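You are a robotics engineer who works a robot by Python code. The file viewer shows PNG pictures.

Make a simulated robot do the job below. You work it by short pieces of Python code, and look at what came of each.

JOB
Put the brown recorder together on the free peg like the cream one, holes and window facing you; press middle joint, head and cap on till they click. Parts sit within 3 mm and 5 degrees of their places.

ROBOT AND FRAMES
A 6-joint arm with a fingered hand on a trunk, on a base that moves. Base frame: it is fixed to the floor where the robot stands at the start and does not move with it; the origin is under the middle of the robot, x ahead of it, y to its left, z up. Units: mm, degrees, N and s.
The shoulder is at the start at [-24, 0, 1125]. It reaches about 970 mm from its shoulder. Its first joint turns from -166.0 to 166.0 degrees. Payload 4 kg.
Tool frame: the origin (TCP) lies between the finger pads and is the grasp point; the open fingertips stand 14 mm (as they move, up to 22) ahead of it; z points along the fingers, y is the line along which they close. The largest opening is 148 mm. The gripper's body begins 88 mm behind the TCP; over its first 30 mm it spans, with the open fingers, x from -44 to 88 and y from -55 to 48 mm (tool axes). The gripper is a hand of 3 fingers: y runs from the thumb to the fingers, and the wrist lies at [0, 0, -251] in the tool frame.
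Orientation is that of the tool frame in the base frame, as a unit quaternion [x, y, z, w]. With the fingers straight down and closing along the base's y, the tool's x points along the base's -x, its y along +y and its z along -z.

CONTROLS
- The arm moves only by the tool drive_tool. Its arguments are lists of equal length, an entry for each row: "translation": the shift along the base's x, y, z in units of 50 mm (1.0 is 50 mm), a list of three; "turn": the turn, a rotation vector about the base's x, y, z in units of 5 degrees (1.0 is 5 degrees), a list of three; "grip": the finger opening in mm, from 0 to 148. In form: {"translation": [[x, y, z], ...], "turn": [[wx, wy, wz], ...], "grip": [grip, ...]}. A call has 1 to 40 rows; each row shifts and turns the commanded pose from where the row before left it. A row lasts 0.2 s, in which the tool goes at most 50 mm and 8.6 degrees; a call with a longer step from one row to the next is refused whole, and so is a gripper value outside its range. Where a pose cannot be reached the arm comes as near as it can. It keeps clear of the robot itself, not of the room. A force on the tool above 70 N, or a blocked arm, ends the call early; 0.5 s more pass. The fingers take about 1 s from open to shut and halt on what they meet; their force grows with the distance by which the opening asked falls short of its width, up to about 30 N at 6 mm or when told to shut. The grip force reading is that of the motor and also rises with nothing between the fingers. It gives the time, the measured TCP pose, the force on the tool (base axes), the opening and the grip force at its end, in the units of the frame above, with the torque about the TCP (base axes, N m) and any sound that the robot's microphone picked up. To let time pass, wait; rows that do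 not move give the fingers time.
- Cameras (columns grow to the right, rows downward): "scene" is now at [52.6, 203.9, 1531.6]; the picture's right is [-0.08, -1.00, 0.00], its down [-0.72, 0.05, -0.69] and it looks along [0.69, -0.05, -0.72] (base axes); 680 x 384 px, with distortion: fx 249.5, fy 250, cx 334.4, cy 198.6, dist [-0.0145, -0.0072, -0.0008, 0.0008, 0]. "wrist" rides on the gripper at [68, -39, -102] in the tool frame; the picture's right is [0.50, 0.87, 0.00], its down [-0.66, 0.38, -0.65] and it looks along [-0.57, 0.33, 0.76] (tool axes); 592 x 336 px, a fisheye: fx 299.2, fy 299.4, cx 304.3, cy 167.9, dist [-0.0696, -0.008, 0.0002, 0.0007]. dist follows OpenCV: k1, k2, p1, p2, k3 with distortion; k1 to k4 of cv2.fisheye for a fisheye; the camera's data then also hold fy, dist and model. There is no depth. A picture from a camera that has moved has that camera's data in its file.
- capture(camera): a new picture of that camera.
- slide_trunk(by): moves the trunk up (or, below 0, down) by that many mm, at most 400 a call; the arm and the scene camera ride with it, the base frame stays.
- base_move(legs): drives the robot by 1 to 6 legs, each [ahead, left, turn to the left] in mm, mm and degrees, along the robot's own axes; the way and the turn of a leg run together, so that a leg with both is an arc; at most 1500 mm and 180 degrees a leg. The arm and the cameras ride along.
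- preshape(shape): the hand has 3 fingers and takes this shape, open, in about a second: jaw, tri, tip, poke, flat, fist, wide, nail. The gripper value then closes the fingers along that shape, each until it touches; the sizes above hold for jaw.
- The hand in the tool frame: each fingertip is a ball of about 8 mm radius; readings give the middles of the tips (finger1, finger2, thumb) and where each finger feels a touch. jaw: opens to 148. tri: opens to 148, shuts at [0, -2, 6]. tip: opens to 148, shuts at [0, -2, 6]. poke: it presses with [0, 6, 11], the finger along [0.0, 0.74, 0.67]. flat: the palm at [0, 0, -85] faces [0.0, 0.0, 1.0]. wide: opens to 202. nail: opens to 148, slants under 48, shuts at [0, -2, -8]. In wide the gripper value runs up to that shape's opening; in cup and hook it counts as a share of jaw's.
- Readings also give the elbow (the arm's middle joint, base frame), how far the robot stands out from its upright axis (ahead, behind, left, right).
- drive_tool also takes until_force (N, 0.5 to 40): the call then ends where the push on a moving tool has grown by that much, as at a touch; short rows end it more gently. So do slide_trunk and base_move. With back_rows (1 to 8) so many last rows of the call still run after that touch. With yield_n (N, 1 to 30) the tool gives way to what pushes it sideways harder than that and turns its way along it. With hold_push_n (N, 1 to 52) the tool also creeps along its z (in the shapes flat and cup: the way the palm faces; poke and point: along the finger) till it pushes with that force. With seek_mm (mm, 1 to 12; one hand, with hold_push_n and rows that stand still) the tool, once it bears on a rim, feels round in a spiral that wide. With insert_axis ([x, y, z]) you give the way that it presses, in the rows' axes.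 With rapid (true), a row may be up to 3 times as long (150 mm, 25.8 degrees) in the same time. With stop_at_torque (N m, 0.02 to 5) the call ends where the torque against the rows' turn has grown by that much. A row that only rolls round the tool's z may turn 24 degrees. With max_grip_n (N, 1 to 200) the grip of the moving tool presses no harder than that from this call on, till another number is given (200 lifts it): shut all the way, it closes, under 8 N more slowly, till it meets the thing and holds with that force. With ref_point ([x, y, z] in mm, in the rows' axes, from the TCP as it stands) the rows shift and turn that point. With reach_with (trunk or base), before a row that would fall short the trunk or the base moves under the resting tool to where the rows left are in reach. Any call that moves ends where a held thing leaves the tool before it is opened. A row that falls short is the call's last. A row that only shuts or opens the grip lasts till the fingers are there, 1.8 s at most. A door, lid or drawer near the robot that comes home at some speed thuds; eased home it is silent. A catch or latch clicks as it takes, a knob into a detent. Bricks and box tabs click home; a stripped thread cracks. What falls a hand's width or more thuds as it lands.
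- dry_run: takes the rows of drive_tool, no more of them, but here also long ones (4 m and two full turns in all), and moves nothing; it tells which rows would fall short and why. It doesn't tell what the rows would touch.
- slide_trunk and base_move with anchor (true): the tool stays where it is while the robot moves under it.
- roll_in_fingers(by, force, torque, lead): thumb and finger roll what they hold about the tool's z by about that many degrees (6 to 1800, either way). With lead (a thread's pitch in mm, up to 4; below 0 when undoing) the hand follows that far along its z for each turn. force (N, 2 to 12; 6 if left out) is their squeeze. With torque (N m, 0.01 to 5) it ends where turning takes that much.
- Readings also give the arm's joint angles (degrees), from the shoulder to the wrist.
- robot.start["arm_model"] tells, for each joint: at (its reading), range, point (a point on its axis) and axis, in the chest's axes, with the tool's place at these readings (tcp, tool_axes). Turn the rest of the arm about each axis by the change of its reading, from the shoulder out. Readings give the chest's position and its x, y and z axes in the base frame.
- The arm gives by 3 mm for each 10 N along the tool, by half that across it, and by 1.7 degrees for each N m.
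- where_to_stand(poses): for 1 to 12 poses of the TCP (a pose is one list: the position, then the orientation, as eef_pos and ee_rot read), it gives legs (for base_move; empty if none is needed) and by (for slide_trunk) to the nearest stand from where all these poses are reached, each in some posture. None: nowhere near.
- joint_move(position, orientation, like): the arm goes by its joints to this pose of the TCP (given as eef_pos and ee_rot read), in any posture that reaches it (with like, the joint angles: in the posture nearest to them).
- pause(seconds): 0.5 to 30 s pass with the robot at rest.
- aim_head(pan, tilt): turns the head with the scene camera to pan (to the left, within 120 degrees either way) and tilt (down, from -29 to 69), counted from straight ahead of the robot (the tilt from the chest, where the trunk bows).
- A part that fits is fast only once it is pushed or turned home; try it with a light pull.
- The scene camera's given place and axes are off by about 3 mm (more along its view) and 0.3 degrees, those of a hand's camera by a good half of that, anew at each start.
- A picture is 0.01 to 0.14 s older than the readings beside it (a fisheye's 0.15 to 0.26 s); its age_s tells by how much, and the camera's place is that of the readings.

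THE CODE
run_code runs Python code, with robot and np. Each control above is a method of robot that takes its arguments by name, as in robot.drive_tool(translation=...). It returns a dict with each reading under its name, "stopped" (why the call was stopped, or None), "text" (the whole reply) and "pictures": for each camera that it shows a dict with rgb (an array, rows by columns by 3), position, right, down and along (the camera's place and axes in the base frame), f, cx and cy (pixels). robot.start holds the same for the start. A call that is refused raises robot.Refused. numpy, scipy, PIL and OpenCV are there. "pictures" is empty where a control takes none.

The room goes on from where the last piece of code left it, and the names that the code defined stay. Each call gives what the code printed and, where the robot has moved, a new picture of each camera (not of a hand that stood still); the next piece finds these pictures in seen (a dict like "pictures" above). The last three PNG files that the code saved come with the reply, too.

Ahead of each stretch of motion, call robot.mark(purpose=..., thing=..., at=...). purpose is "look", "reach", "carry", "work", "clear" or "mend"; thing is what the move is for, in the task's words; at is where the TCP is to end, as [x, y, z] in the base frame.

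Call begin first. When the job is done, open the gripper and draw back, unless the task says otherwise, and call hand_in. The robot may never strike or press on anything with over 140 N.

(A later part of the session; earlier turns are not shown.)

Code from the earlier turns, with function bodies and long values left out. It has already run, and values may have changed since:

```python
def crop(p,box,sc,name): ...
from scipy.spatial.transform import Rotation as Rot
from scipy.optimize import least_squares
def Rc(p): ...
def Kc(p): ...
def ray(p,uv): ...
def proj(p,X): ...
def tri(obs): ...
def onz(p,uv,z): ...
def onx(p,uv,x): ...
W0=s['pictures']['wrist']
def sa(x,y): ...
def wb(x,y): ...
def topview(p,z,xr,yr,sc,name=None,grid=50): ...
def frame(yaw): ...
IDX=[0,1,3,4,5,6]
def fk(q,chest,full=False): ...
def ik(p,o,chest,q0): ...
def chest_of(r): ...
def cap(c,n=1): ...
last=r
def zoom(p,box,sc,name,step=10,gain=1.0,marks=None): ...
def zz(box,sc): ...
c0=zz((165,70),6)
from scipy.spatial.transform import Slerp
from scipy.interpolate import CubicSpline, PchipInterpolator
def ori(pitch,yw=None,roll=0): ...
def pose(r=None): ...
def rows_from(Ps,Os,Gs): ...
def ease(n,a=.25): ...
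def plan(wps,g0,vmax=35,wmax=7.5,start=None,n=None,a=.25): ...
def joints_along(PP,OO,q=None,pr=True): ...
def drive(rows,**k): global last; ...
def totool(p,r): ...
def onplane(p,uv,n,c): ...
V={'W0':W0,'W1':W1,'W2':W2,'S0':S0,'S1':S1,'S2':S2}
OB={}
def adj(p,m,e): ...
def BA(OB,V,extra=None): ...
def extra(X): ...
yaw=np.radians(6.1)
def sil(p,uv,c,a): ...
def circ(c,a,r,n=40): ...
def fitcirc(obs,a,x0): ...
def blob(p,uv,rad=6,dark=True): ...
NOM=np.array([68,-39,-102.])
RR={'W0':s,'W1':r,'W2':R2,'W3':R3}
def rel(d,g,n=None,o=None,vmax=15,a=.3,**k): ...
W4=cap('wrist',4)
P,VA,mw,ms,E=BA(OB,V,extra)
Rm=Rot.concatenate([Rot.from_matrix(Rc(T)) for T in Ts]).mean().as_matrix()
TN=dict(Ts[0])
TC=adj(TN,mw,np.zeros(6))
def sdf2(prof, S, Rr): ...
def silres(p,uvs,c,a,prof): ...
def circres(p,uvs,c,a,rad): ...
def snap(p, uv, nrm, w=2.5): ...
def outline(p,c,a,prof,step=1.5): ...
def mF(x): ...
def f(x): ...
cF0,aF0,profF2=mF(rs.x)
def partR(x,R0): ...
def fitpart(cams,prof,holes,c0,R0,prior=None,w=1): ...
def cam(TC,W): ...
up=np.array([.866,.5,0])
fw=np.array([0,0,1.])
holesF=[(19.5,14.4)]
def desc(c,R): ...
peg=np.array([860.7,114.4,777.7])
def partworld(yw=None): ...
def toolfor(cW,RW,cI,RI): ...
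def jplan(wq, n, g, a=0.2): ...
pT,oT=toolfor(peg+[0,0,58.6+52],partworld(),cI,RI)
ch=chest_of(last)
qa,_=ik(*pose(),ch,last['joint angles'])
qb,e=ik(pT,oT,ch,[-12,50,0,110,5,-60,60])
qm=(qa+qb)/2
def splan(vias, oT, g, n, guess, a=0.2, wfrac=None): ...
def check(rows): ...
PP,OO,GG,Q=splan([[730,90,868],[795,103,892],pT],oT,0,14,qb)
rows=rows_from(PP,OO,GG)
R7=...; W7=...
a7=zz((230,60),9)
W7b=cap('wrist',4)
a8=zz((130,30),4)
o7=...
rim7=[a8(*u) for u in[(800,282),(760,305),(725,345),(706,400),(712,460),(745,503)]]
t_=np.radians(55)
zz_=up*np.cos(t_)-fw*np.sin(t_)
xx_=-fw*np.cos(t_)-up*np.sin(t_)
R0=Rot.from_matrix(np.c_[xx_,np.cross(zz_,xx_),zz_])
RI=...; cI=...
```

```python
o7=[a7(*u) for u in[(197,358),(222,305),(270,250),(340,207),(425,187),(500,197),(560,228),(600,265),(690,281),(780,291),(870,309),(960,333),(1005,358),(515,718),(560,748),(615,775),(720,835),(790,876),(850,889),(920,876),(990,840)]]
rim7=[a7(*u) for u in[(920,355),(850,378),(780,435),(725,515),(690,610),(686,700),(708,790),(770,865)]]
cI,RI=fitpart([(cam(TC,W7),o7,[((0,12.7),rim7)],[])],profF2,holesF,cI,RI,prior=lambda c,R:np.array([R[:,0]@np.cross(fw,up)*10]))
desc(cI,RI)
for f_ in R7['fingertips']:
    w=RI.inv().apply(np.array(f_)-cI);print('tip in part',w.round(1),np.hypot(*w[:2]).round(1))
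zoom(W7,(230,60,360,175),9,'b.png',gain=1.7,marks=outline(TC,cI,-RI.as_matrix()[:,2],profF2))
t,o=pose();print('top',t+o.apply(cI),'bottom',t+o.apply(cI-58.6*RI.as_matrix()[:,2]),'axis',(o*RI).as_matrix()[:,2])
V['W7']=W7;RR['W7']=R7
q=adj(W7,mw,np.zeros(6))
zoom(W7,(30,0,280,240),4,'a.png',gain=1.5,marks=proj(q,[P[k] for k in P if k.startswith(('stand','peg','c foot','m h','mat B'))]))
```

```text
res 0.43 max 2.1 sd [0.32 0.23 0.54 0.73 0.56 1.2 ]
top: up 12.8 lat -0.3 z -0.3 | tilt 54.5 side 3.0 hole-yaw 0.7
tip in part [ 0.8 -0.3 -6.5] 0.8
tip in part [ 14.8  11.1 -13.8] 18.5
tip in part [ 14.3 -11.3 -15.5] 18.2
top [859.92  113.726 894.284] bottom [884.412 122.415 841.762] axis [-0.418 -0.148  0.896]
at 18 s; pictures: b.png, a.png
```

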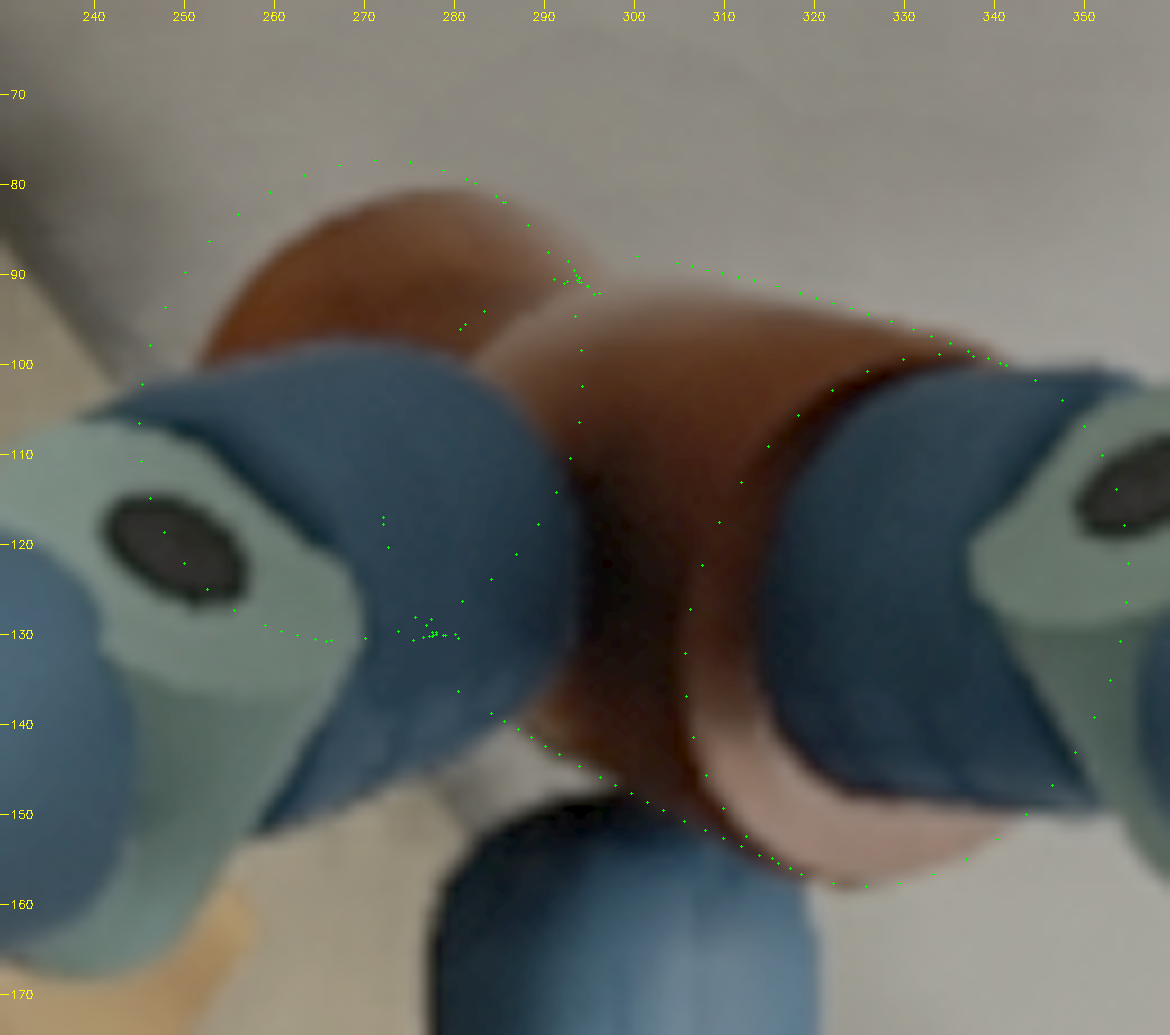

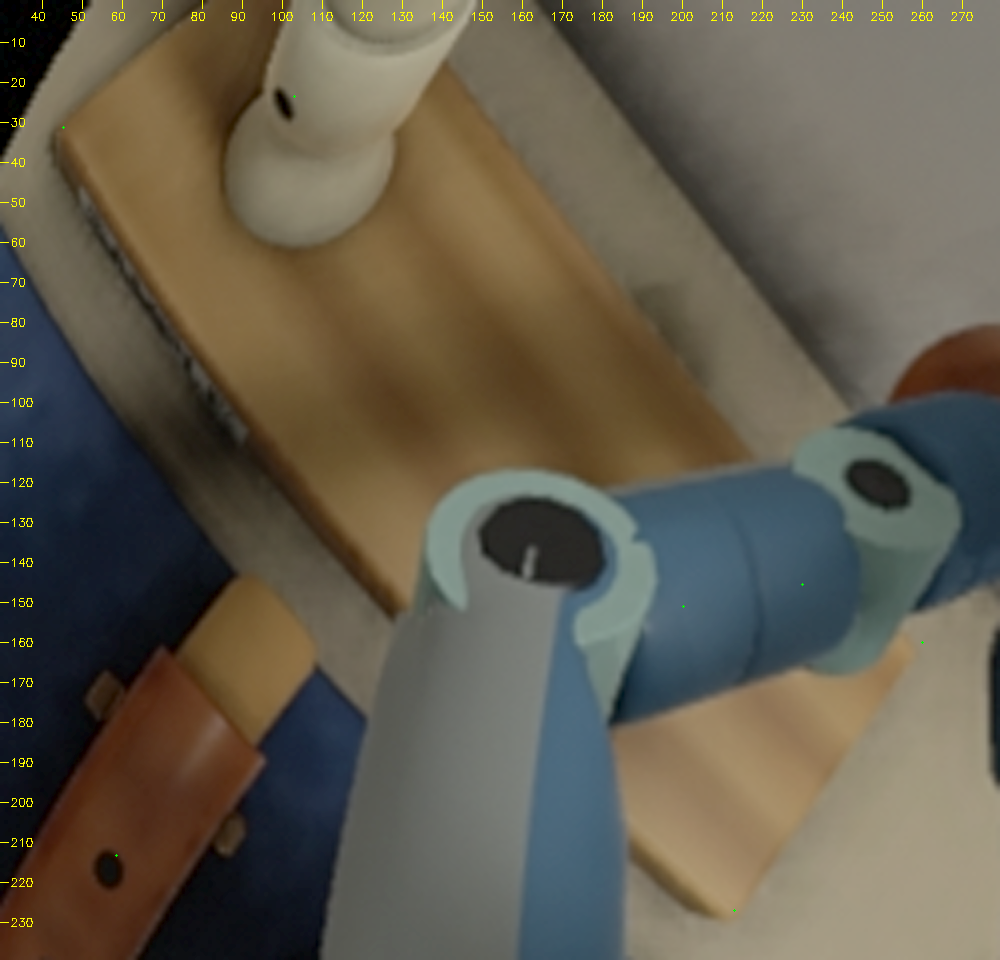

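```python
def silres(p,uvs,c,a,prof):
    D=np.atleast_2d(ray(p,uvs));out=[];L=prof[-1][0]-prof[0][0];mid=c+a*(prof[-1][0]+prof[0][0])/2
    def g(d,T):
        X=p['position']+np.outer(T,d)-c;S=X@a;return sdf2(prof,S,np.linalg.norm(X-np.outer(S,a),axis=1))
    for d in D:
        t0=(mid-p['position'])@d;T=t0+np.arange(-L/2-20,L/2+20,.7);v=g(d,T);i=v.argmin()
        out.append(g(d,T[i]+np.arange(-.7,.7,.02)).min())
    return np.array(out)
cI,RI=fitpart([(cam(TC,W7),o7,[((0,12.7),rim7)],[])],profF2,holesF,cI,RI,prior=lambda c,R:np.array([R[:,0]@np.cross(fw,up)*10]))
desc(cI,RI)
for f_ in R7['fingertips']:
    w=RI.inv().apply(np.array(f_)-cI);print('tip in part',w.round(1),np.hypot(*w[:2]).round(1))
zoom(W7,(230,60,360,175),9,'b.png',gain=1.7,marks=outline(TC,cI,-RI.as_matrix()[:,2],profF2))
t,o=pose();print('top',t+o.apply(cI),'bottom',t+o.apply(cI-58.6*RI.as_matrix()[:,2]),'axis',(o*RI).as_matrix()[:,2])
```

```text
res 0.19 max 0.58 sd [0.44 0.24 0.72 0.71 0.47 1.17]
top: up 13.2 lat -0.4 z -0.8 | tilt 56.0 side -0.2 hole-yaw -0.1
tip in part [ 1.  -0.5 -7.1] 1.2
tip in part [ 15.1  10.6 -14.6] 18.5
tip in part [ 15.  -11.9 -15.1] 19.1
top [859.712 113.764 894.865] bottom [886.038 119.359 842.812] axis [-0.449 -0.095  0.888]
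at 18 s; pictures: b.png
```

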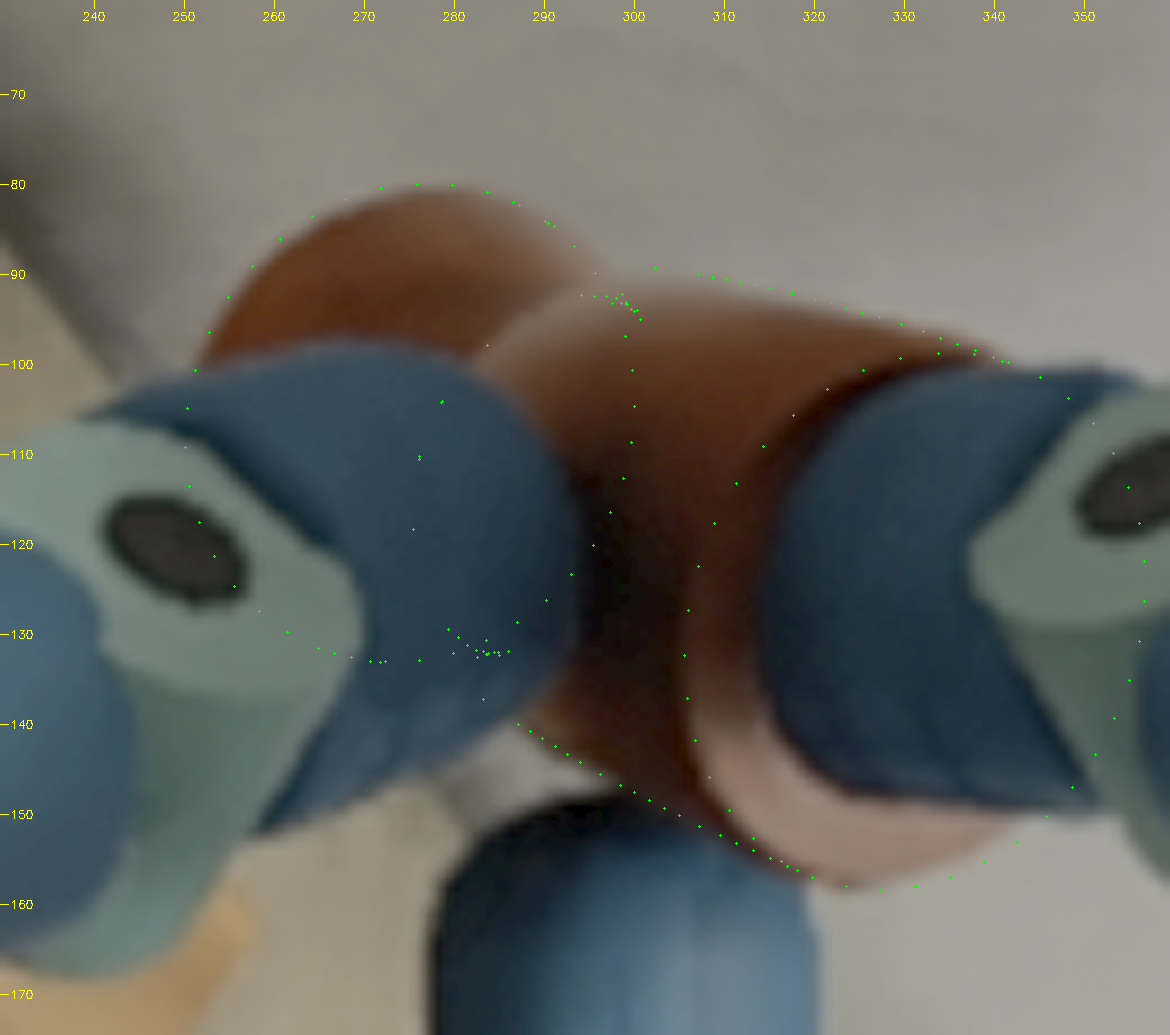

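```python
pT,oT=toolfor(peg+[0,0,58.6+54],partworld(),cI,RI);print(pT)
PP,OO,GG=plan([(pT,oT,0)],0,wmax=6)
J=joints_along(PP,OO);print(J.round(1))
for p_,o_ in zip(PP,OO): print(p_.round(0),(p_+o_.apply(cI-58.6*RI.as_matrix()[:,2])).round(0),'cam to cream axis',np.linalg.norm((p_+o_.apply([75,-43.5,-112]))[:2]-[849,224]).round(0))
rows=rows_from(PP,OO,GG)
if check(rows):
    drive(rows);W8=cap('wrist',4);S8=cap('scene',4);R8=last
    q=adj(W8,mw,np.zeros(6))
    zoom(W8,(230,60,360,175),9,'b.png',gain=1.7,marks=np.vstack([outline(TC,cI,-RI.as_matrix()[:,2],profF2),proj(q,[P['peg top'],P['peg base']])]))
```

```text
[850.3   112.906 882.256]
max joint step [ 0.2    2.54   3.383 10.474  9.702 10.451] end [-12.241  33.916 111.868  31.487  -8.324  32.77    0.   ] maxerr 7.941461803749864e-12
[[-11.5  41.7 123.6   3.  -54.1  60.6   0. ]
 [-11.5  40.5 123.2   3.5 -50.2  60.2   0. ]
 [-11.7  38.  121.8   4.9 -40.6  59.    0. ]
 [-11.9  36.  119.6   7.  -30.9  57.    0. ]
 [-12.1  34.7 116.8  11.  -21.2  53.2   0. ]
 [-12.2  34.  113.4  21.  -11.9  43.2   0. ]
 [-12.2  33.9 111.9  31.5  -8.3  32.8   0. ]]
[854. 113. 883.] [886. 119. 843.] cam to cream axis 96.0
[854. 113. 883.] [884. 119. 841.] cam to cream axis 92.0
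[853. 113. 883.] [879. 118. 838.] cam to cream axis 84.0
[852. 113. 883.] [874. 117. 836.] cam to cream axis 74.0
[851. 113. 882.] [869. 116. 834.] cam to cream axis 65.0
[851. 113. 882.] [863. 115. 832.] cam to cream axis 56.0
[850. 113. 882.] [861. 114. 832.] cam to cream axis 52.0
6 rows; max turn 5.7 max step 0.8
every row is in reach
fingertips at the last pose, as now bent (base frame): [[860.0, 114.0, 883.0], [847.0, 101.0, 874.0], [845.0, 124.0, 875.0]]
{'stopped': None, 'eef_pos': [851.6, 111.6, 881.1], 'ee_rot': [0.909, 0.299, 0.287, 0.057], 'wrist_force': [0.4, -0.4, 0.8], 'torque': [0.02, 0.02, -0.04], 'gripper_width': 17.1, 'gripper_force': 5.5, 'fingertips': [[5.6, 3.7, 3.9], [-11.8, 7.0, 2.6], [0.3, -13.7, 4.3]], 'joint angles': [-12.0, 34.1, 0.0, 111.8, 29.1, -8.4, 34.7]}
['touch: [[5.6, 4.0, 2.4], [-6.1, 5.8, 5.5], [3.0, -7.5, 5.7]]', "joints allow a turn about the tool's z of: [140.0, -210.0]"]
at 19 s; pictures: scene, wrist, b.png
```

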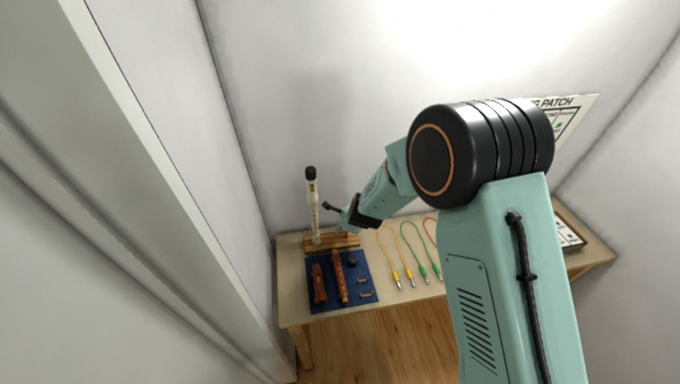

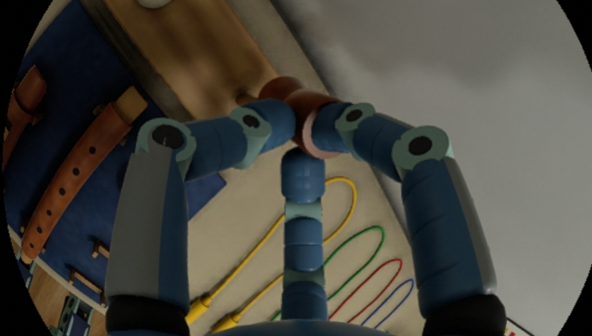

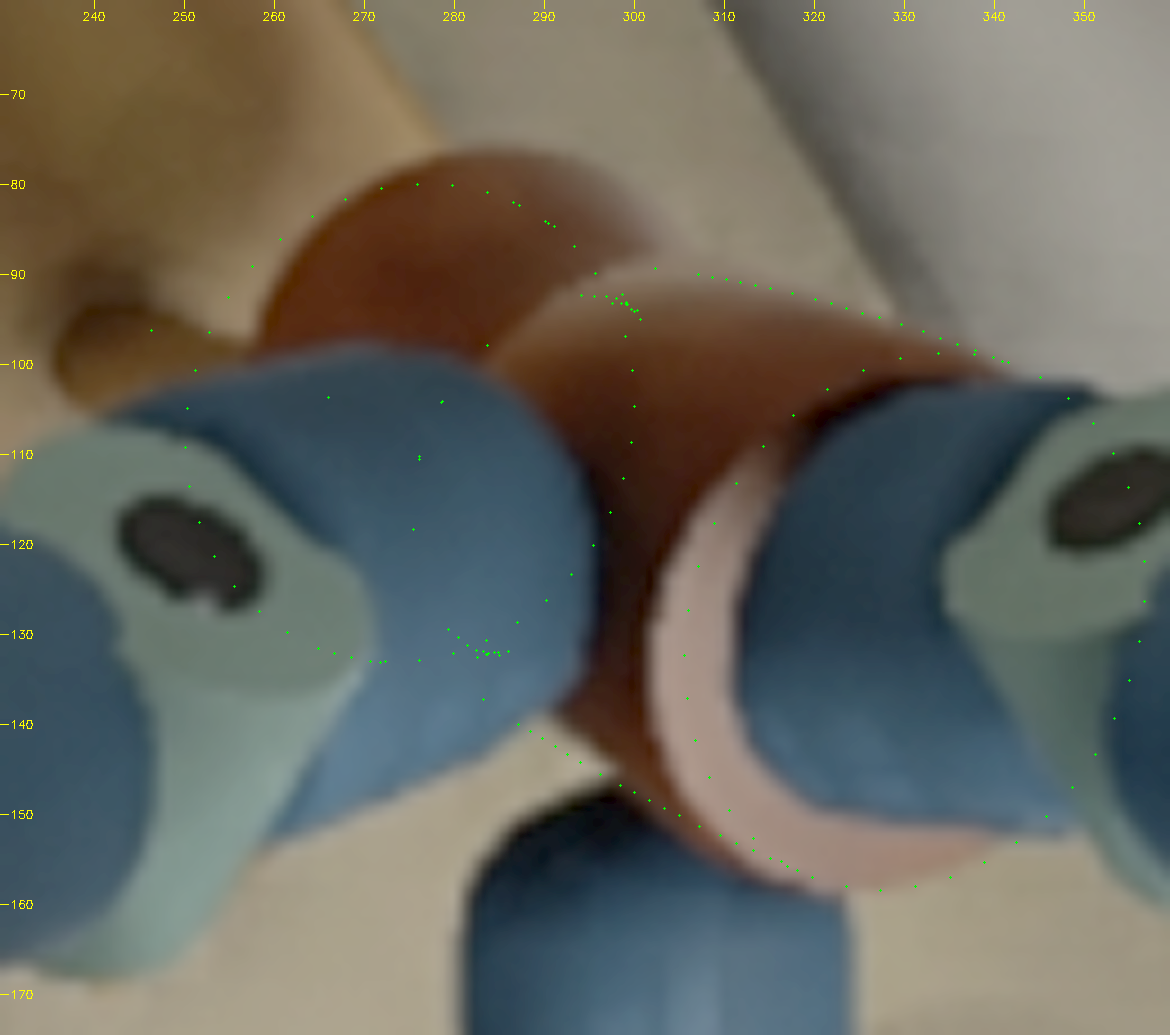

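```python
q=adj(W8,mw,np.zeros(6))
zoom(W8,(0,0,290,310),3.5,'a.png',gain=1.6,step=20,marks=proj(q,[P[k] for k in P if k.startswith(('stand','peg','c foot','m h','mat ','pin','window'))]))
zoom(W8,(225,80,270,115),20,'b.png',gain=2,step=5)
o8=[a7(*u) for u in[(255,345),(272,285),(315,220),(385,170),(470,146),(550,152),(610,185),(660,240),(720,260),(800,280),(890,314),(1000,368),(550,710),(585,738),(620,770),(690,838),(760,880),(850,896),(930,880),(990,843)]]
rim8=[a7(*u) for u in[(880,380),(810,412),(735,462),(675,545),(648,640),(655,730),(690,810),(750,868)]]
cI,RI=fitpart([(cam(TC,W8),o8,[((0,12.7),rim8)],[])],profF2,holesF,cI,RI,prior=lambda c,R:np.array([R[:,0]@np.cross(fw,up)*10]))
desc(cI,RI)
for f_ in R8['fingertips']:
    w=RI.inv().apply(np.array(f_)-cI);print('tip in part',w.round(1),np.hypot(*w[:2]).round(1))
zoom(W8,(230,60,360,175),9,'c.png',gain=1.7,marks=outline(TC,cI,-RI.as_matrix()[:,2],profF2))
for k,p,rr in(('W7',W7,R7),('W8',W8,R8)):
    t,o=pose(rr);print(k,'cam-implied TCP minus reading',p['position']-o.apply(NOM)-t,'fk minus reading',fk(np.array(rr['joint angles']),chest_of(rr))[0]-t, np.degrees((Rot.from_matrix(Rc(p).T@Rm)*o.inv()).as_rotvec()))
```

```text
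res 0.2 max 0.56 sd [0.44 0.25 0.64 0.67 0.43 1.22]
top: up 11.9 lat -0.2 z -0.6 | tilt 62.0 side -0.7 hole-yaw 0.1
tip in part [ 2.5  0.5 -6.4] 2.5
tip in part [ 14.9  12.  -11.7] 19.1
tip in part [ 14.  -12.  -12.9] 18.4
W7 cam-implied TCP minus reading [-0.313  0.84   0.32 ] fk minus reading [-0.762 -0.221 -0.845] [0.008 0.017 0.118]
W8 cam-implied TCP minus reading [-0.748  1.107  0.545] fk minus reading [-0.355 -0.031  0.08 ] [-0.067 -0.097 -0.004]
at 19 s; pictures: a.png, b.png, c.png
```

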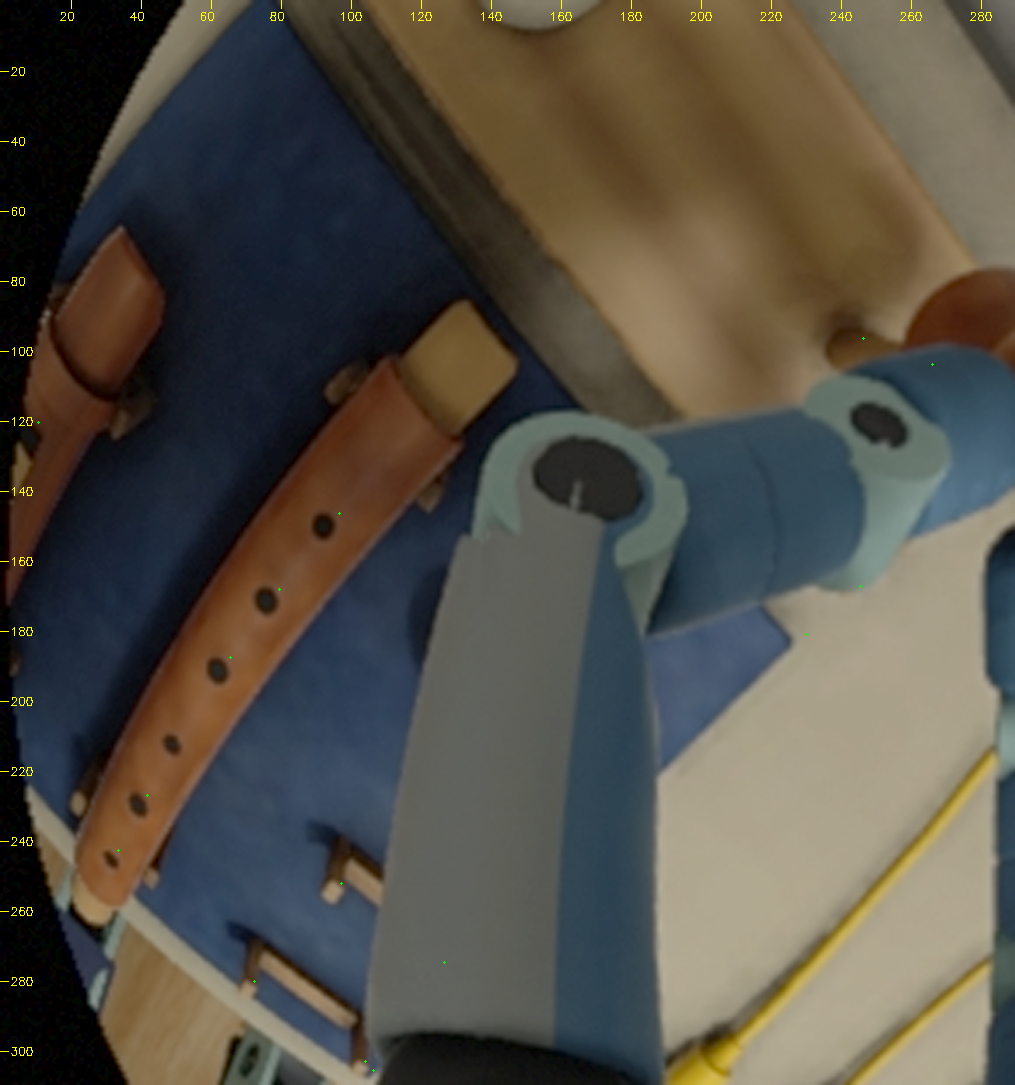

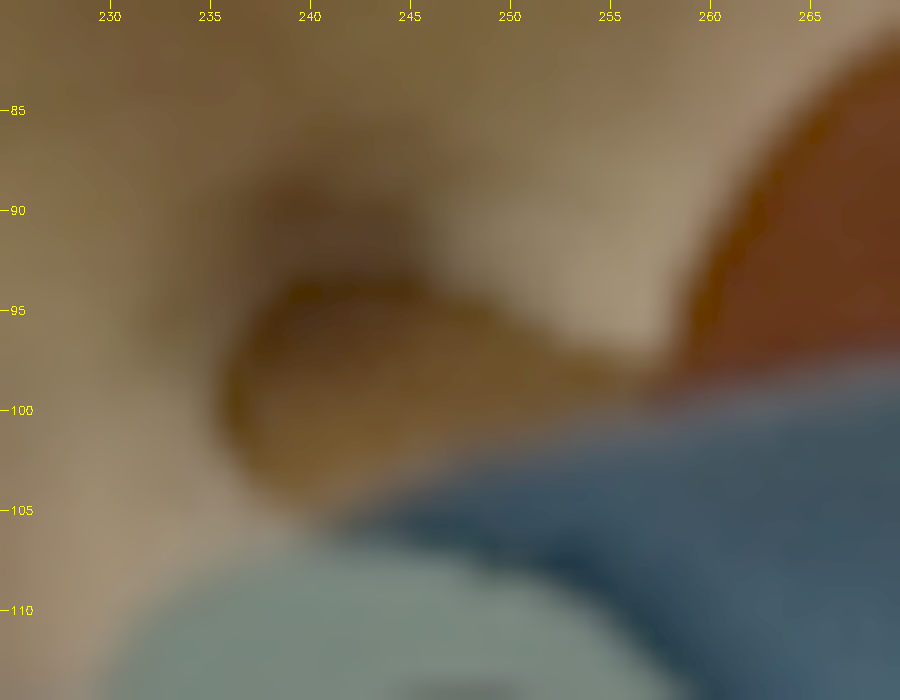

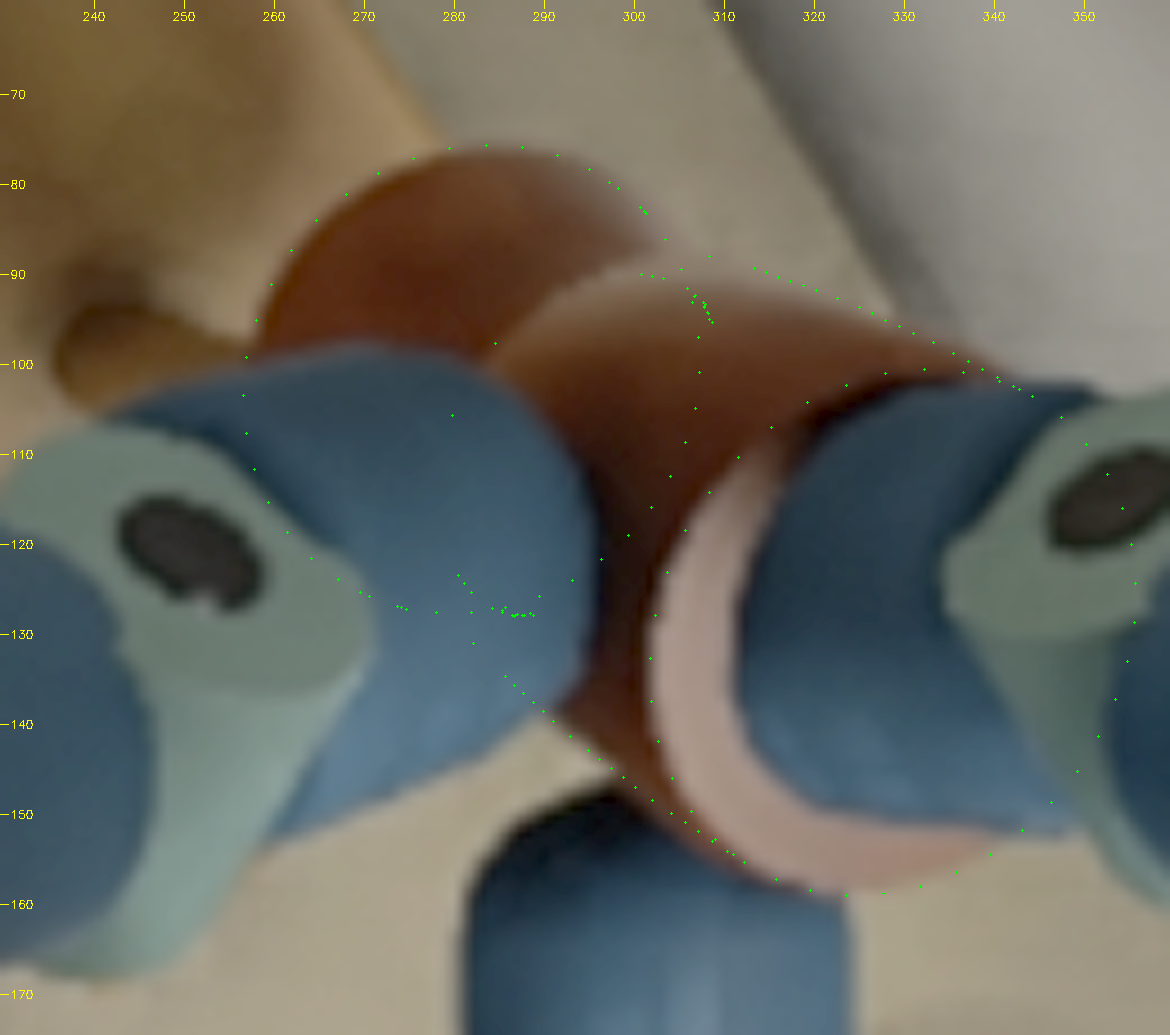

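```python
a9=zz((0,0),3.5);a10=zz((30,0),4);V['W8']=W8;RR['W8']=R8
for k,u in {'m h1':(323,526),'m h2':(266,601),'m h3':(217,670),'m h5':(138,805),'m h6':(111,860)}.items(): OB[k].append(('W8',blob(W8,a9(*u),5)))
OB['m h4']=[('W8',blob(W8,a9(172,745),5)),('W0',c0(428,461)),('W4',blob(W4,(229,0.5),8))][:2]
OB['mat BR'].append(('W8',a9(793,644)));OB['pin FL'].append(('W8',a9(333,893)));OB['pin NL'].append(('W8',a9(248,989)))
OB['peg base'].append(('W8',(241.8,99.6)))
OB['m h1'].append(('W7',blob(W7,a10(108,869),7)));OB['c foot hole'].append(('W7',a10(284,104)))
OB['stand FR top'].append(('W7',a10(727,919)));OB['stand BR top'].append(('W7',a10(914,648)));OB['stand FL top'].append(('W7',a10(60,128)))
a11=zz((400,0),6)
OB['cap top'].append(('W4',a11(338,320)));OB['mat BR'].append(('W4',a11(879,591)));OB['stand FR top'].append(('W4',a11(1068,598)))
def BA2(OB,V,extra=None,intr=False,sp=.9,sr=.1,verbose=True):
    vk=list(V);pk=list(OB);X0=np.array([tri([(V[v],uv) for v,uv in OB[k]])[0] for k in pk]);nv=len(vk)
    def un(x): return x[:6],x[6:12],x[12:17],x[17:17+6*nv].reshape(-1,6),x[17+6*nv:].reshape(-1,3)
    byv={v:[(i,uv) for i,k in enumerate(pk) for vv,uv in OB[k] if vv==v] for v in vk}
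    def mk(v,mw,ms,K,e):
        q=adj(V[v],mw if v[0]=='W' else ms,e)
        if v[0]=='W':
            q['f']=q['f']+K[0];q['fy']=q['fy']+K[0];q['cx']+=K[1];q['cy']+=K[2];q['dist']=q['dist']+np.array([K[3],K[4],0,0])*.01
        return q
    def f(x):
        mw,ms,K,E,X=un(x);res=[mw[:3]/2,mw[3:]/.25,ms[:3]/[2.5,2.5,4],ms[3:]/.3,K/(np.array([1.5,1.5,1.5,.5,.3]) if intr else 1e-3),(E[:,:3]/sp).ravel(),(E[:,3:]/sr).ravel()]
        for j,v in enumerate(vk):
            if not byv[v]: continue
            I=[i for i,_ in byv[v]];U=np.array([u for _,u in byv[v]])
            res.append(((proj(mk(v,mw,ms,K,E[j]),X[I])-U)/.35).ravel())
        if extra: res.append(extra(dict(zip(pk,X))))
        return np.concatenate(res)
    x0=np.r_[np.zeros(17+6*nv),X0.ravel()];r_=least_squares(f,x0,loss='soft_l1',f_scale=2)
    mw,ms,K,E,X=un(r_.x);sd=np.sqrt(np.diag(np.linalg.inv(r_.jac.T@r_.jac)))
    print('cost',round(r_.cost,1),'mw',mw,'sd',sd[:6],'\nms',ms,'K',K)
    if verbose:
        for j,v in enumerate(vk): print(v,E[j])
    return dict(zip(pk,X)),{v:mk(v,mw,ms,K,E[j]) for j,v in enumerate(vk)},mw,ms,dict(zip(vk,E)),K
out=BA2(OB,V,extra,intr=True)
P,VA,mw,ms,E,K=BA2(OB,V,extra)
for k in P: print(k,P[k].round(1),out[0][k].round(1),[(v,np.round(proj(VA[v],P[k])-uv,1).tolist()) for v,uv in OB[k] if np.abs(proj(VA[v],P[k])-uv).max()>.5])
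```

```text
cost 51.8 mw [-0.432  2.434  1.633  0.117 -0.276  0.126] sd [0.661 0.939 1.032 0.157 0.198 0.132] 
ms [ 0.202  2.966  0.188 -0.11  -0.203  0.271] K [ 0.872  1.26   0.126 -0.     0.059]
W0 [ 0.376  0.514  0.299 -0.004 -0.026  0.009]
W1 [-0.335 -0.394  0.134  0.02  -0.    -0.066]
W2 [-0.2    0.597  0.434 -0.006  0.003  0.091]
S0 [-0.243 -0.083  0.058  0.008 -0.026 -0.005]
S1 [ 0.053  0.061 -0.392 -0.015  0.006  0.039]
S2 [-0.044  0.013  0.089 -0.006 -0.001 -0.006]
W3 [ 0.599 -0.142 -1.483 -0.017 -0.022 -0.084]
W4 [-0.753 -0.323  1.426  0.066  0.069  0.063]
W7 [-0.472  0.25   0.192  0.015 -0.009  0.026]
W8 [ 1.159 -0.472 -0.864 -0.054 -0.051 -0.017]
cost 53.6 mw [-0.688  2.312  2.401  0.103 -0.086  0.149] sd [0.632 0.85  0.756 0.114 0.104 0.131] 
ms [ 0.285  3.095 -0.578 -0.115 -0.192  0.29 ] K [ 0.  0. -0.  0.  0.]
W0 [ 0.379  0.466  0.149 -0.011 -0.031  0.005]
W1 [-0.202 -0.382  0.151  0.033 -0.004 -0.051]
W2 [-0.298  0.523  0.433  0.002  0.003  0.087]
S0 [-0.271 -0.096  0.043  0.014 -0.029 -0.004]
S1 [ 0.04   0.068 -0.358 -0.019  0.009  0.041]
S2 [-0.04   0.011  0.092 -0.007 -0.001 -0.007]
W3 [ 0.543 -0.199 -1.557 -0.017 -0.007 -0.095]
W4 [-0.686 -0.339  1.45   0.065  0.103  0.06 ]
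W7 [-0.502  0.357  0.267  0.005 -0.014  0.035]
W8 [ 1.195 -0.391 -0.786 -0.06  -0.055 -0.018]
mat BR [813.2  60.9 765.4] [813.   60.9 765.6] []
mat BL [791.2 267.5 765.7] [791.3 267.4 765.9] [('W0', [0.4, -0.6])]
stand FR top [829.6  68.2 777.9] [829.4  68.2 778.1] [('S1', [0.3, -0.7]), ('W4', [-0.8, -0.3])]
stand BR top [897.7  74.7 777.4] [897.5  74.7 777.6] [('S1', [-1.1, -0.0])]
stand FL top [808.6 263.5 777.3] [808.5 263.2 777.5] [('W1', [-0.1, 0.8]), ('S1', [0.9, -0.3])]
stand BL top [876.4 271.7 777.5] [876.3 271.4 777.7] []
table BL [901.2 375.1 762.7] [901.3 374.6 762.7] [('W0', [-0.5, -0.5])]
peg top [858.9 114.9 818.1] [858.8 114.9 818.1] []
peg base [858.9 115.  777.9] [858.7 114.9 778.1] []
cap top [757.3 106.6 794.4] [757.5 106.5 794.4] []
m h1 [754.5 157.9 800.4] [754.4 157.9 800.7] []
m h2 [734.9 156.  800.9] [735.  156.  801.2] []
m h3 [714.8 154.  800.1] [714.8 154.  800.4] []
window [706.6 222.9 802.6] [706.8 222.8 802.8] []
c foot hole [833.7 222.8 816.7] [833.5 222.7 817. ] []
c h6 [836.1 223.1 853.2] [835.9 223.  853.3] []
c h5 [835.9 223.3 874.1] [835.7 223.1 874.2] []
c h4 [835.5 222.9 894.8] [835.4 222.8 895. ] []
foot hole [679.6  79.8 802.7] [679.8  79.9 802.8] []
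m h6 [650.3 146.8 799.6] [650.5 146.9 799.8] []
m h5 [671.2 149.1 799.8] [671.4 149.2 800. ] []
mat FR [625.3  40.9 765.3] [625.5  41.  765.5] []
mat FL [602.9 247.8 765.6] [603.2 247.7 765.7] [('S0', [-0.1, 0.6])]
cream cap top [ 844.6  224.7 1112.8] [ 844.5  224.5 1112.7] []
cream win [ 844.1  225.3 1041.7] [ 844.5  225.1 1041.3] []
pin FL [689.3  98.  788.4] [689.6  98.  788.6] []
pin NL [642.4  95.9 788.4] [642.6  96.  788.5] []
pin NR [646.6  58.7 789. ] [646.8  58.8 789.1] []
pin FR [692.9  66.  789.1] [693.1  66.1 789.2] []
m h4 [692.  151.4 800.2] [692.1 151.5 800.4] []
at 19 s; pictures: none, as the robot has not moved
```

```python
TC=adj(TN,mw,np.zeros(6));print(TC['position'])
peg=np.array([858.9,114.95,777.7])
def truepose(q):
    # tool pose in the scene's frame from an adjusted wrist view
    o=Rot.from_matrix(Rc(q).T@Rc(TC));return q['position']-o.apply(TC['position']),o
cI,RI=fitpart([(cam(TC,W8),o8,[((0,12.7),rim8)],[])],profF2,holesF,cI,RI,prior=lambda c,R:np.array([R[:,0]@np.cross(fw,up)*10]))
desc(cI,RI)
tB,oB=truepose(VA['W8']);print('TCP',tB,'reading',R8['eef_pos'])
print('top',tB+oB.apply(cI),'bottom',tB+oB.apply(cI-58.6*RI.as_matrix()[:,2]),'axis',(oB*RI).as_matrix()[:,2])
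def goto_rel(wps,tB,oB):
    # targets given in the scene's frame -> the reading's frame
    t,o=pose();return [(t+(np.array(p)-tB),(oo*oB.inv())*o,g) for p,oo,g in wps]
p1,o1=toolfor(peg+[0,0,58.6+45],partworld(),cI,RI);p2,o2_=toolfor(peg+[0,0,58.6],partworld(),cI,RI);print(p1,p2)
PP,OO,GG=plan(goto_rel([(p1,o1,0),(p2,o2_,0)],tB,oB),0,vmax=6,wmax=2);print(joints_along(PP,OO).round(1))
print('cam to cream',np.linalg.norm((p2+o1.apply([75,-43.5,-112]))[:2]-[848,224.5]),'wrist',p1+o1.apply([0,0,-251]))
zoom(W0,(195,90,222,112),30,'a.png',gain=2.2,step=5)
```

```text
[  64.78   -37.94  -101.699]
res 0.2 max 0.57 sd [0.43 0.24 0.62 0.64 0.41 1.26]
top: up 11.9 lat -0.3 z 1.2 | tilt 62.0 side -0.8 hole-yaw -0.1
TCP [852.394 112.238 881.014] reading [851.6, 111.6, 881.1]
top [862.801 113.732 886.667] bottom [869.14  113.884 828.411] axis [-0.108 -0.003  0.994]
[847.935 113.499 876.81 ] [847.935 113.499 831.81 ]
max joint step [ 0.075  0.955  1.214 40.754  1.792 40.587] end [-11.651  40.258 106.88   51.732  -3.847  12.637   0.   ] maxerr 1.9998139647623513e-11
[[-11.9  34.1 111.7  28.6  -8.2  35.2   0. ]
 [-11.9  34.1 111.5  30.7  -7.6  33.2   0. ]
 [-11.9  34.1 110.9  36.9  -6.3  27.    0. ]
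 [-11.9  34.1 110.1  53.1  -4.5  11.    0. ]
 [-11.9  34.3 108.9  93.9  -3.3 -29.6   0. ]
 [-11.8  34.6 107.9 126.2  -3.8 -61.8   0. ]
 [-11.8  35.  107.8 122.3  -3.7 -57.9   0. ]
 [-11.8  35.5 107.8 116.3  -3.4 -52.    0. ]
 [-11.8  36.1 107.7 108.   -3.2 -43.6   0. ]
 [-11.7  36.8 107.6  97.   -3.1 -32.6   0. ]
 [-11.7  37.6 107.4  83.9  -3.1 -19.5   0. ]
 [-11.7  38.6 107.2  70.1  -3.2  -5.8   0. ]
 [-11.7  39.4 107.1  60.   -3.5   4.4   0. ]
 [-11.7  40.  106.9  54.1  -3.7  10.3   0. ]
 [-11.7  40.3 106.9  51.7  -3.8  12.6   0. ]]
cam to cream 45.34332325438518 wrist [ 731.187   97.729 1098.445]
at 19 s; pictures: a.png
```

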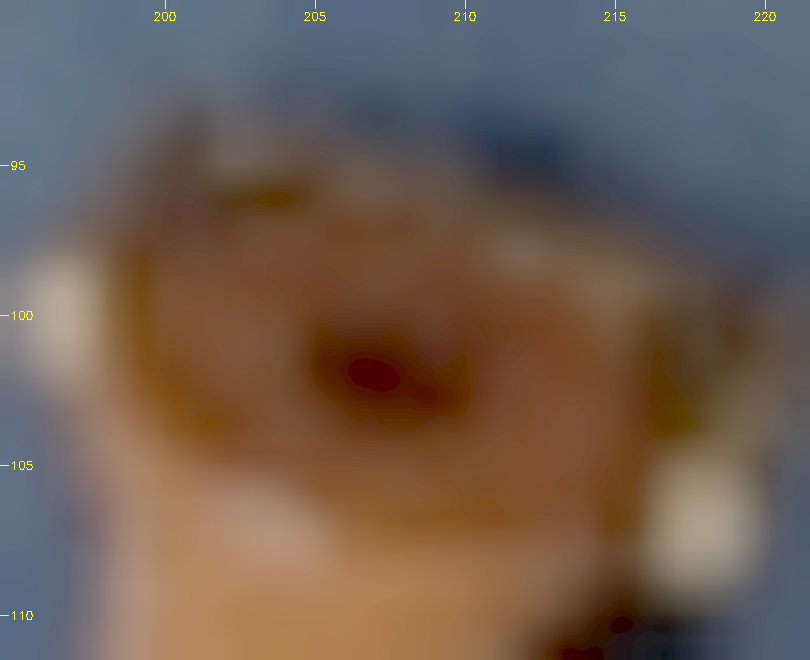

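```python
oN=Slerp([0,1],Rot.concatenate([oB,o1]))(0.5)
bI=cI-58.6*RI.as_matrix()[:,2]
pN=np.array([858.9-0.7,114.9,818.1+3.5])-oN.apply(bI)
PP,OO,GG=plan(goto_rel([(pN,oN,0)],tB,oB),0,n=3);print(joints_along(PP,OO).round(1))
drive(rows_from(PP,OO,GG))
W9=cap('wrist',4);R9=last
zoom(W9,(230,60,360,175),9,'c.png',gain=1.7,marks=outline(TC,cI,-RI.as_matrix()[:,2],profF2))
q=adj(W9,mw,np.zeros(6))
zoom(W9,(0,0,290,310),3.5,'a.png',gain=1.6,step=20,marks=proj(q,[P[k] for k in P if k.startswith(('stand','peg','c foot','m h','mat ','pin','window'))]))
```

```text
max joint step [0.05  0.059 0.294 6.994 1.265 6.856] end [-12.055  34.28  110.953  45.836  -5.071  18.43    0.   ] maxerr 1.9998139647623513e-11
[[-11.9  34.1 111.7  28.6  -8.2  35.2   0. ]
 [-12.   34.2 111.5  32.2  -7.2  31.7   0. ]
 [-12.   34.2 111.2  38.8  -5.9  25.3   0. ]
 [-12.1  34.3 111.   45.8  -5.1  18.4   0. ]]
{'stopped': None, 'eef_pos': [841.6, 112.7, 875.5], 'ee_rot': [0.915, 0.3, 0.264, 0.048], 'wrist_force': [-0.2, 0.5, -0.7], 'torque': [-0.01, -0.01, -0.02], 'gripper_width': 17.0, 'gripper_force': 6.0, 'fingertips': [[5.6, 3.7, 3.9], [-11.8, 7.0, 2.6], [0.3, -13.7, 4.3]], 'joint angles': [-12.0, 34.1, 0.0, 111.6, 38.9, -5.4, 25.4]}
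['touch: [[6.9, 3.8, 3.3], [-6.4, 6.1, 5.5], [1.9, -8.4, 7.3]]', "joints allow a turn about the tool's z of: [160.0, -200.0]"]
at 20 s; pictures: scene, wrist, c.png, a.png
```

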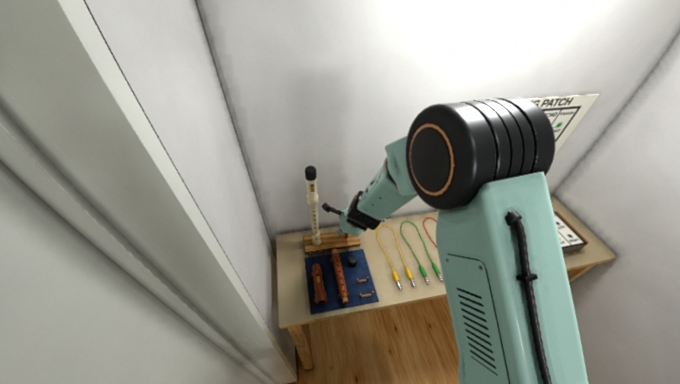

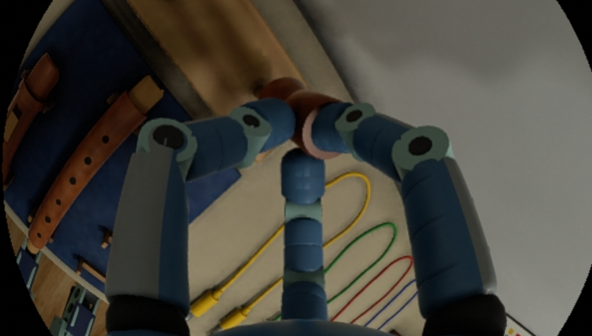

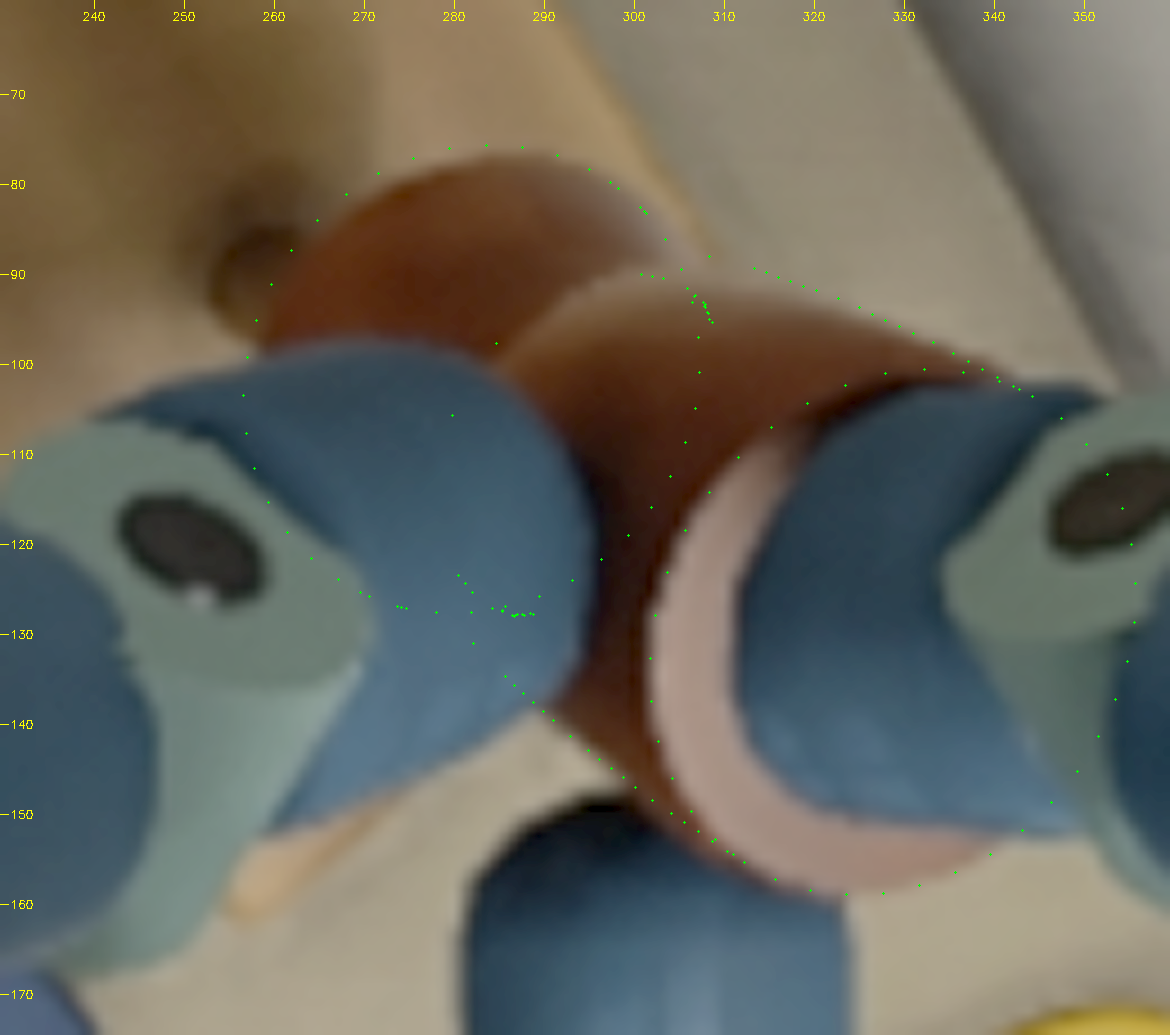

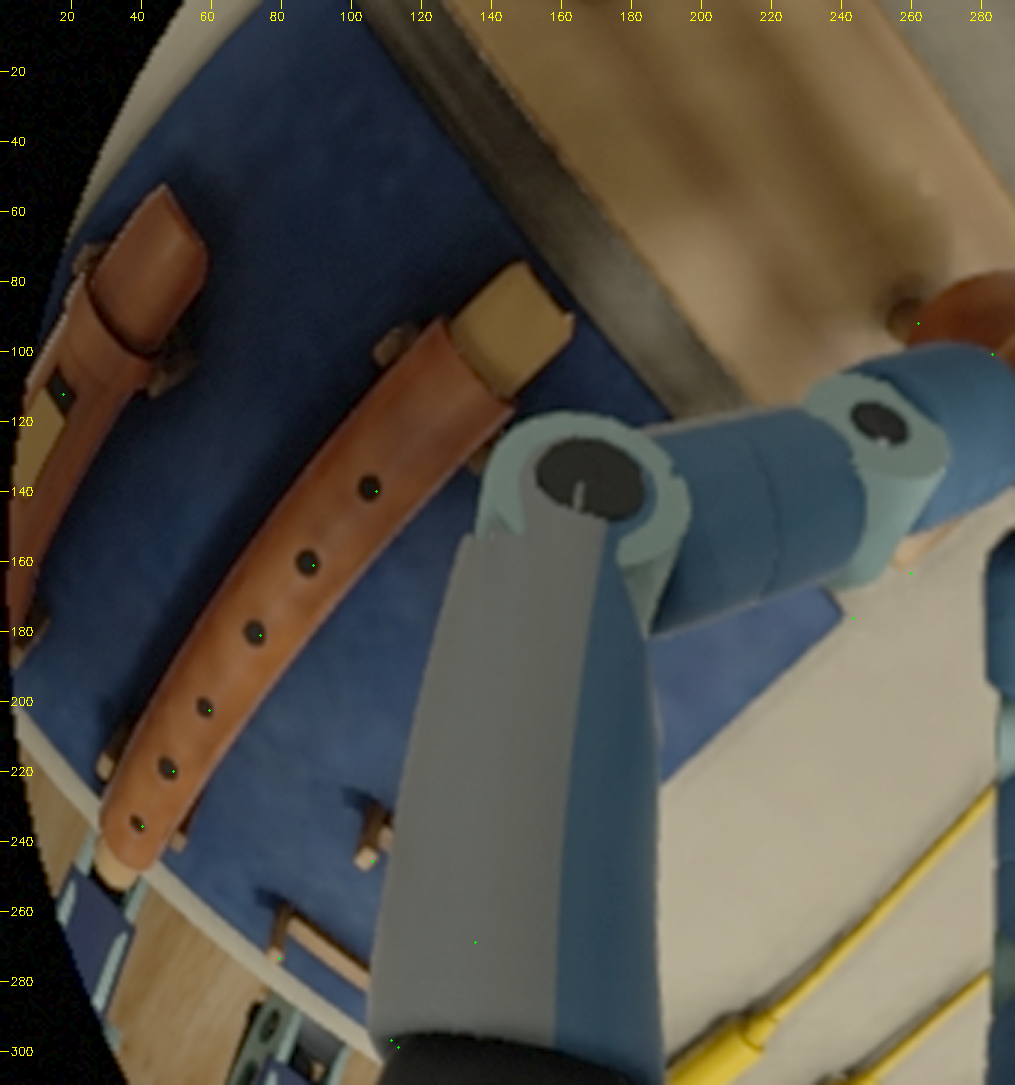

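```python
def locate(W,obs,sp=.9,sr=.1):
    X=np.array([P[k] if isinstance(k,str) else k for k,_ in obs]);U=np.array([u for _,u in obs])
    f=lambda e:np.r_[e[:3]/sp,e[3:]/sr,((proj(adj(W,mw,e),X)-U)/.35).ravel()]
    rs=least_squares(f,np.zeros(6),loss='soft_l1',f_scale=2);q=adj(W,mw,rs.x);print('e',rs.x,'res',np.abs(proj(q,X)-U).max(1).round(1));return q
ob9=[(k,blob(W9,a9(*u),5)) for k,u in {'m h1':(370,487),'m h2':(307,562),'m h3':(255,633),'m h4':(205,707),'m h5':(168,768),'m h6':(137,823)}.items()]+[('mat BR',a9(843,613)),('pin FL',a9(366,857)),('peg base',(259.2,91.3)),('stand FR top',a7(245,923))]
Q9=locate(W9,ob9);tB,oB=truepose(Q9);V['W9']=W9;RR['W9']=R9
for k,u in ob9: OB[k].append(('W9',u))
o9=[a7(*u) for u in[(262,345),(280,290),(325,225),(395,178),(480,152),(555,155),(615,188),(665,240),(730,263),(810,283),(900,316),(1010,372),(552,710),(590,745),(630,785),(690,840),(760,882),(850,898),(930,882),(995,845)]]
rim9=[a7(*u) for u in[(885,382),(812,414),(738,464),(677,547),(650,640),(657,730),(692,812),(752,870)]]
cI,RI=fitpart([(cam(TC,W9),o9,[((0,12.7),rim9)],[])],profF2,holesF,cI,RI,prior=lambda c,R:np.array([R[:,0]@np.cross(fw,up)*10]));desc(cI,RI)
bI=cI-58.6*RI.as_matrix()[:,2]
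print('TCP',tB,'top',tB+oB.apply(cI),'bottom',tB+oB.apply(bI),'axis',(oB*RI).as_matrix()[:,2],'x',(oB*RI).as_matrix()[:,0])
```

```text
e [ 0.868 -0.833  1.251  0.073 -0.163 -0.053] res [0.2 0.1 0.1 0.1 0.2 0.3 0.5 0.1 0.2 0.3]
res 0.21 max 0.53 sd [0.45 0.24 0.75 0.63 0.38 1.26]
top: up 12.1 lat -0.4 z 0.7 | tilt 62.2 side -1.4 hole-yaw 0.1
TCP [844.257 112.988 876.726] top [854.847 114.563 882.399] bottom [858.556 114.072 823.918] axis [-0.063  0.008  0.998] x [-0.992 -0.113 -0.062]
at 20 s; pictures: none, as the robot has not moved
```

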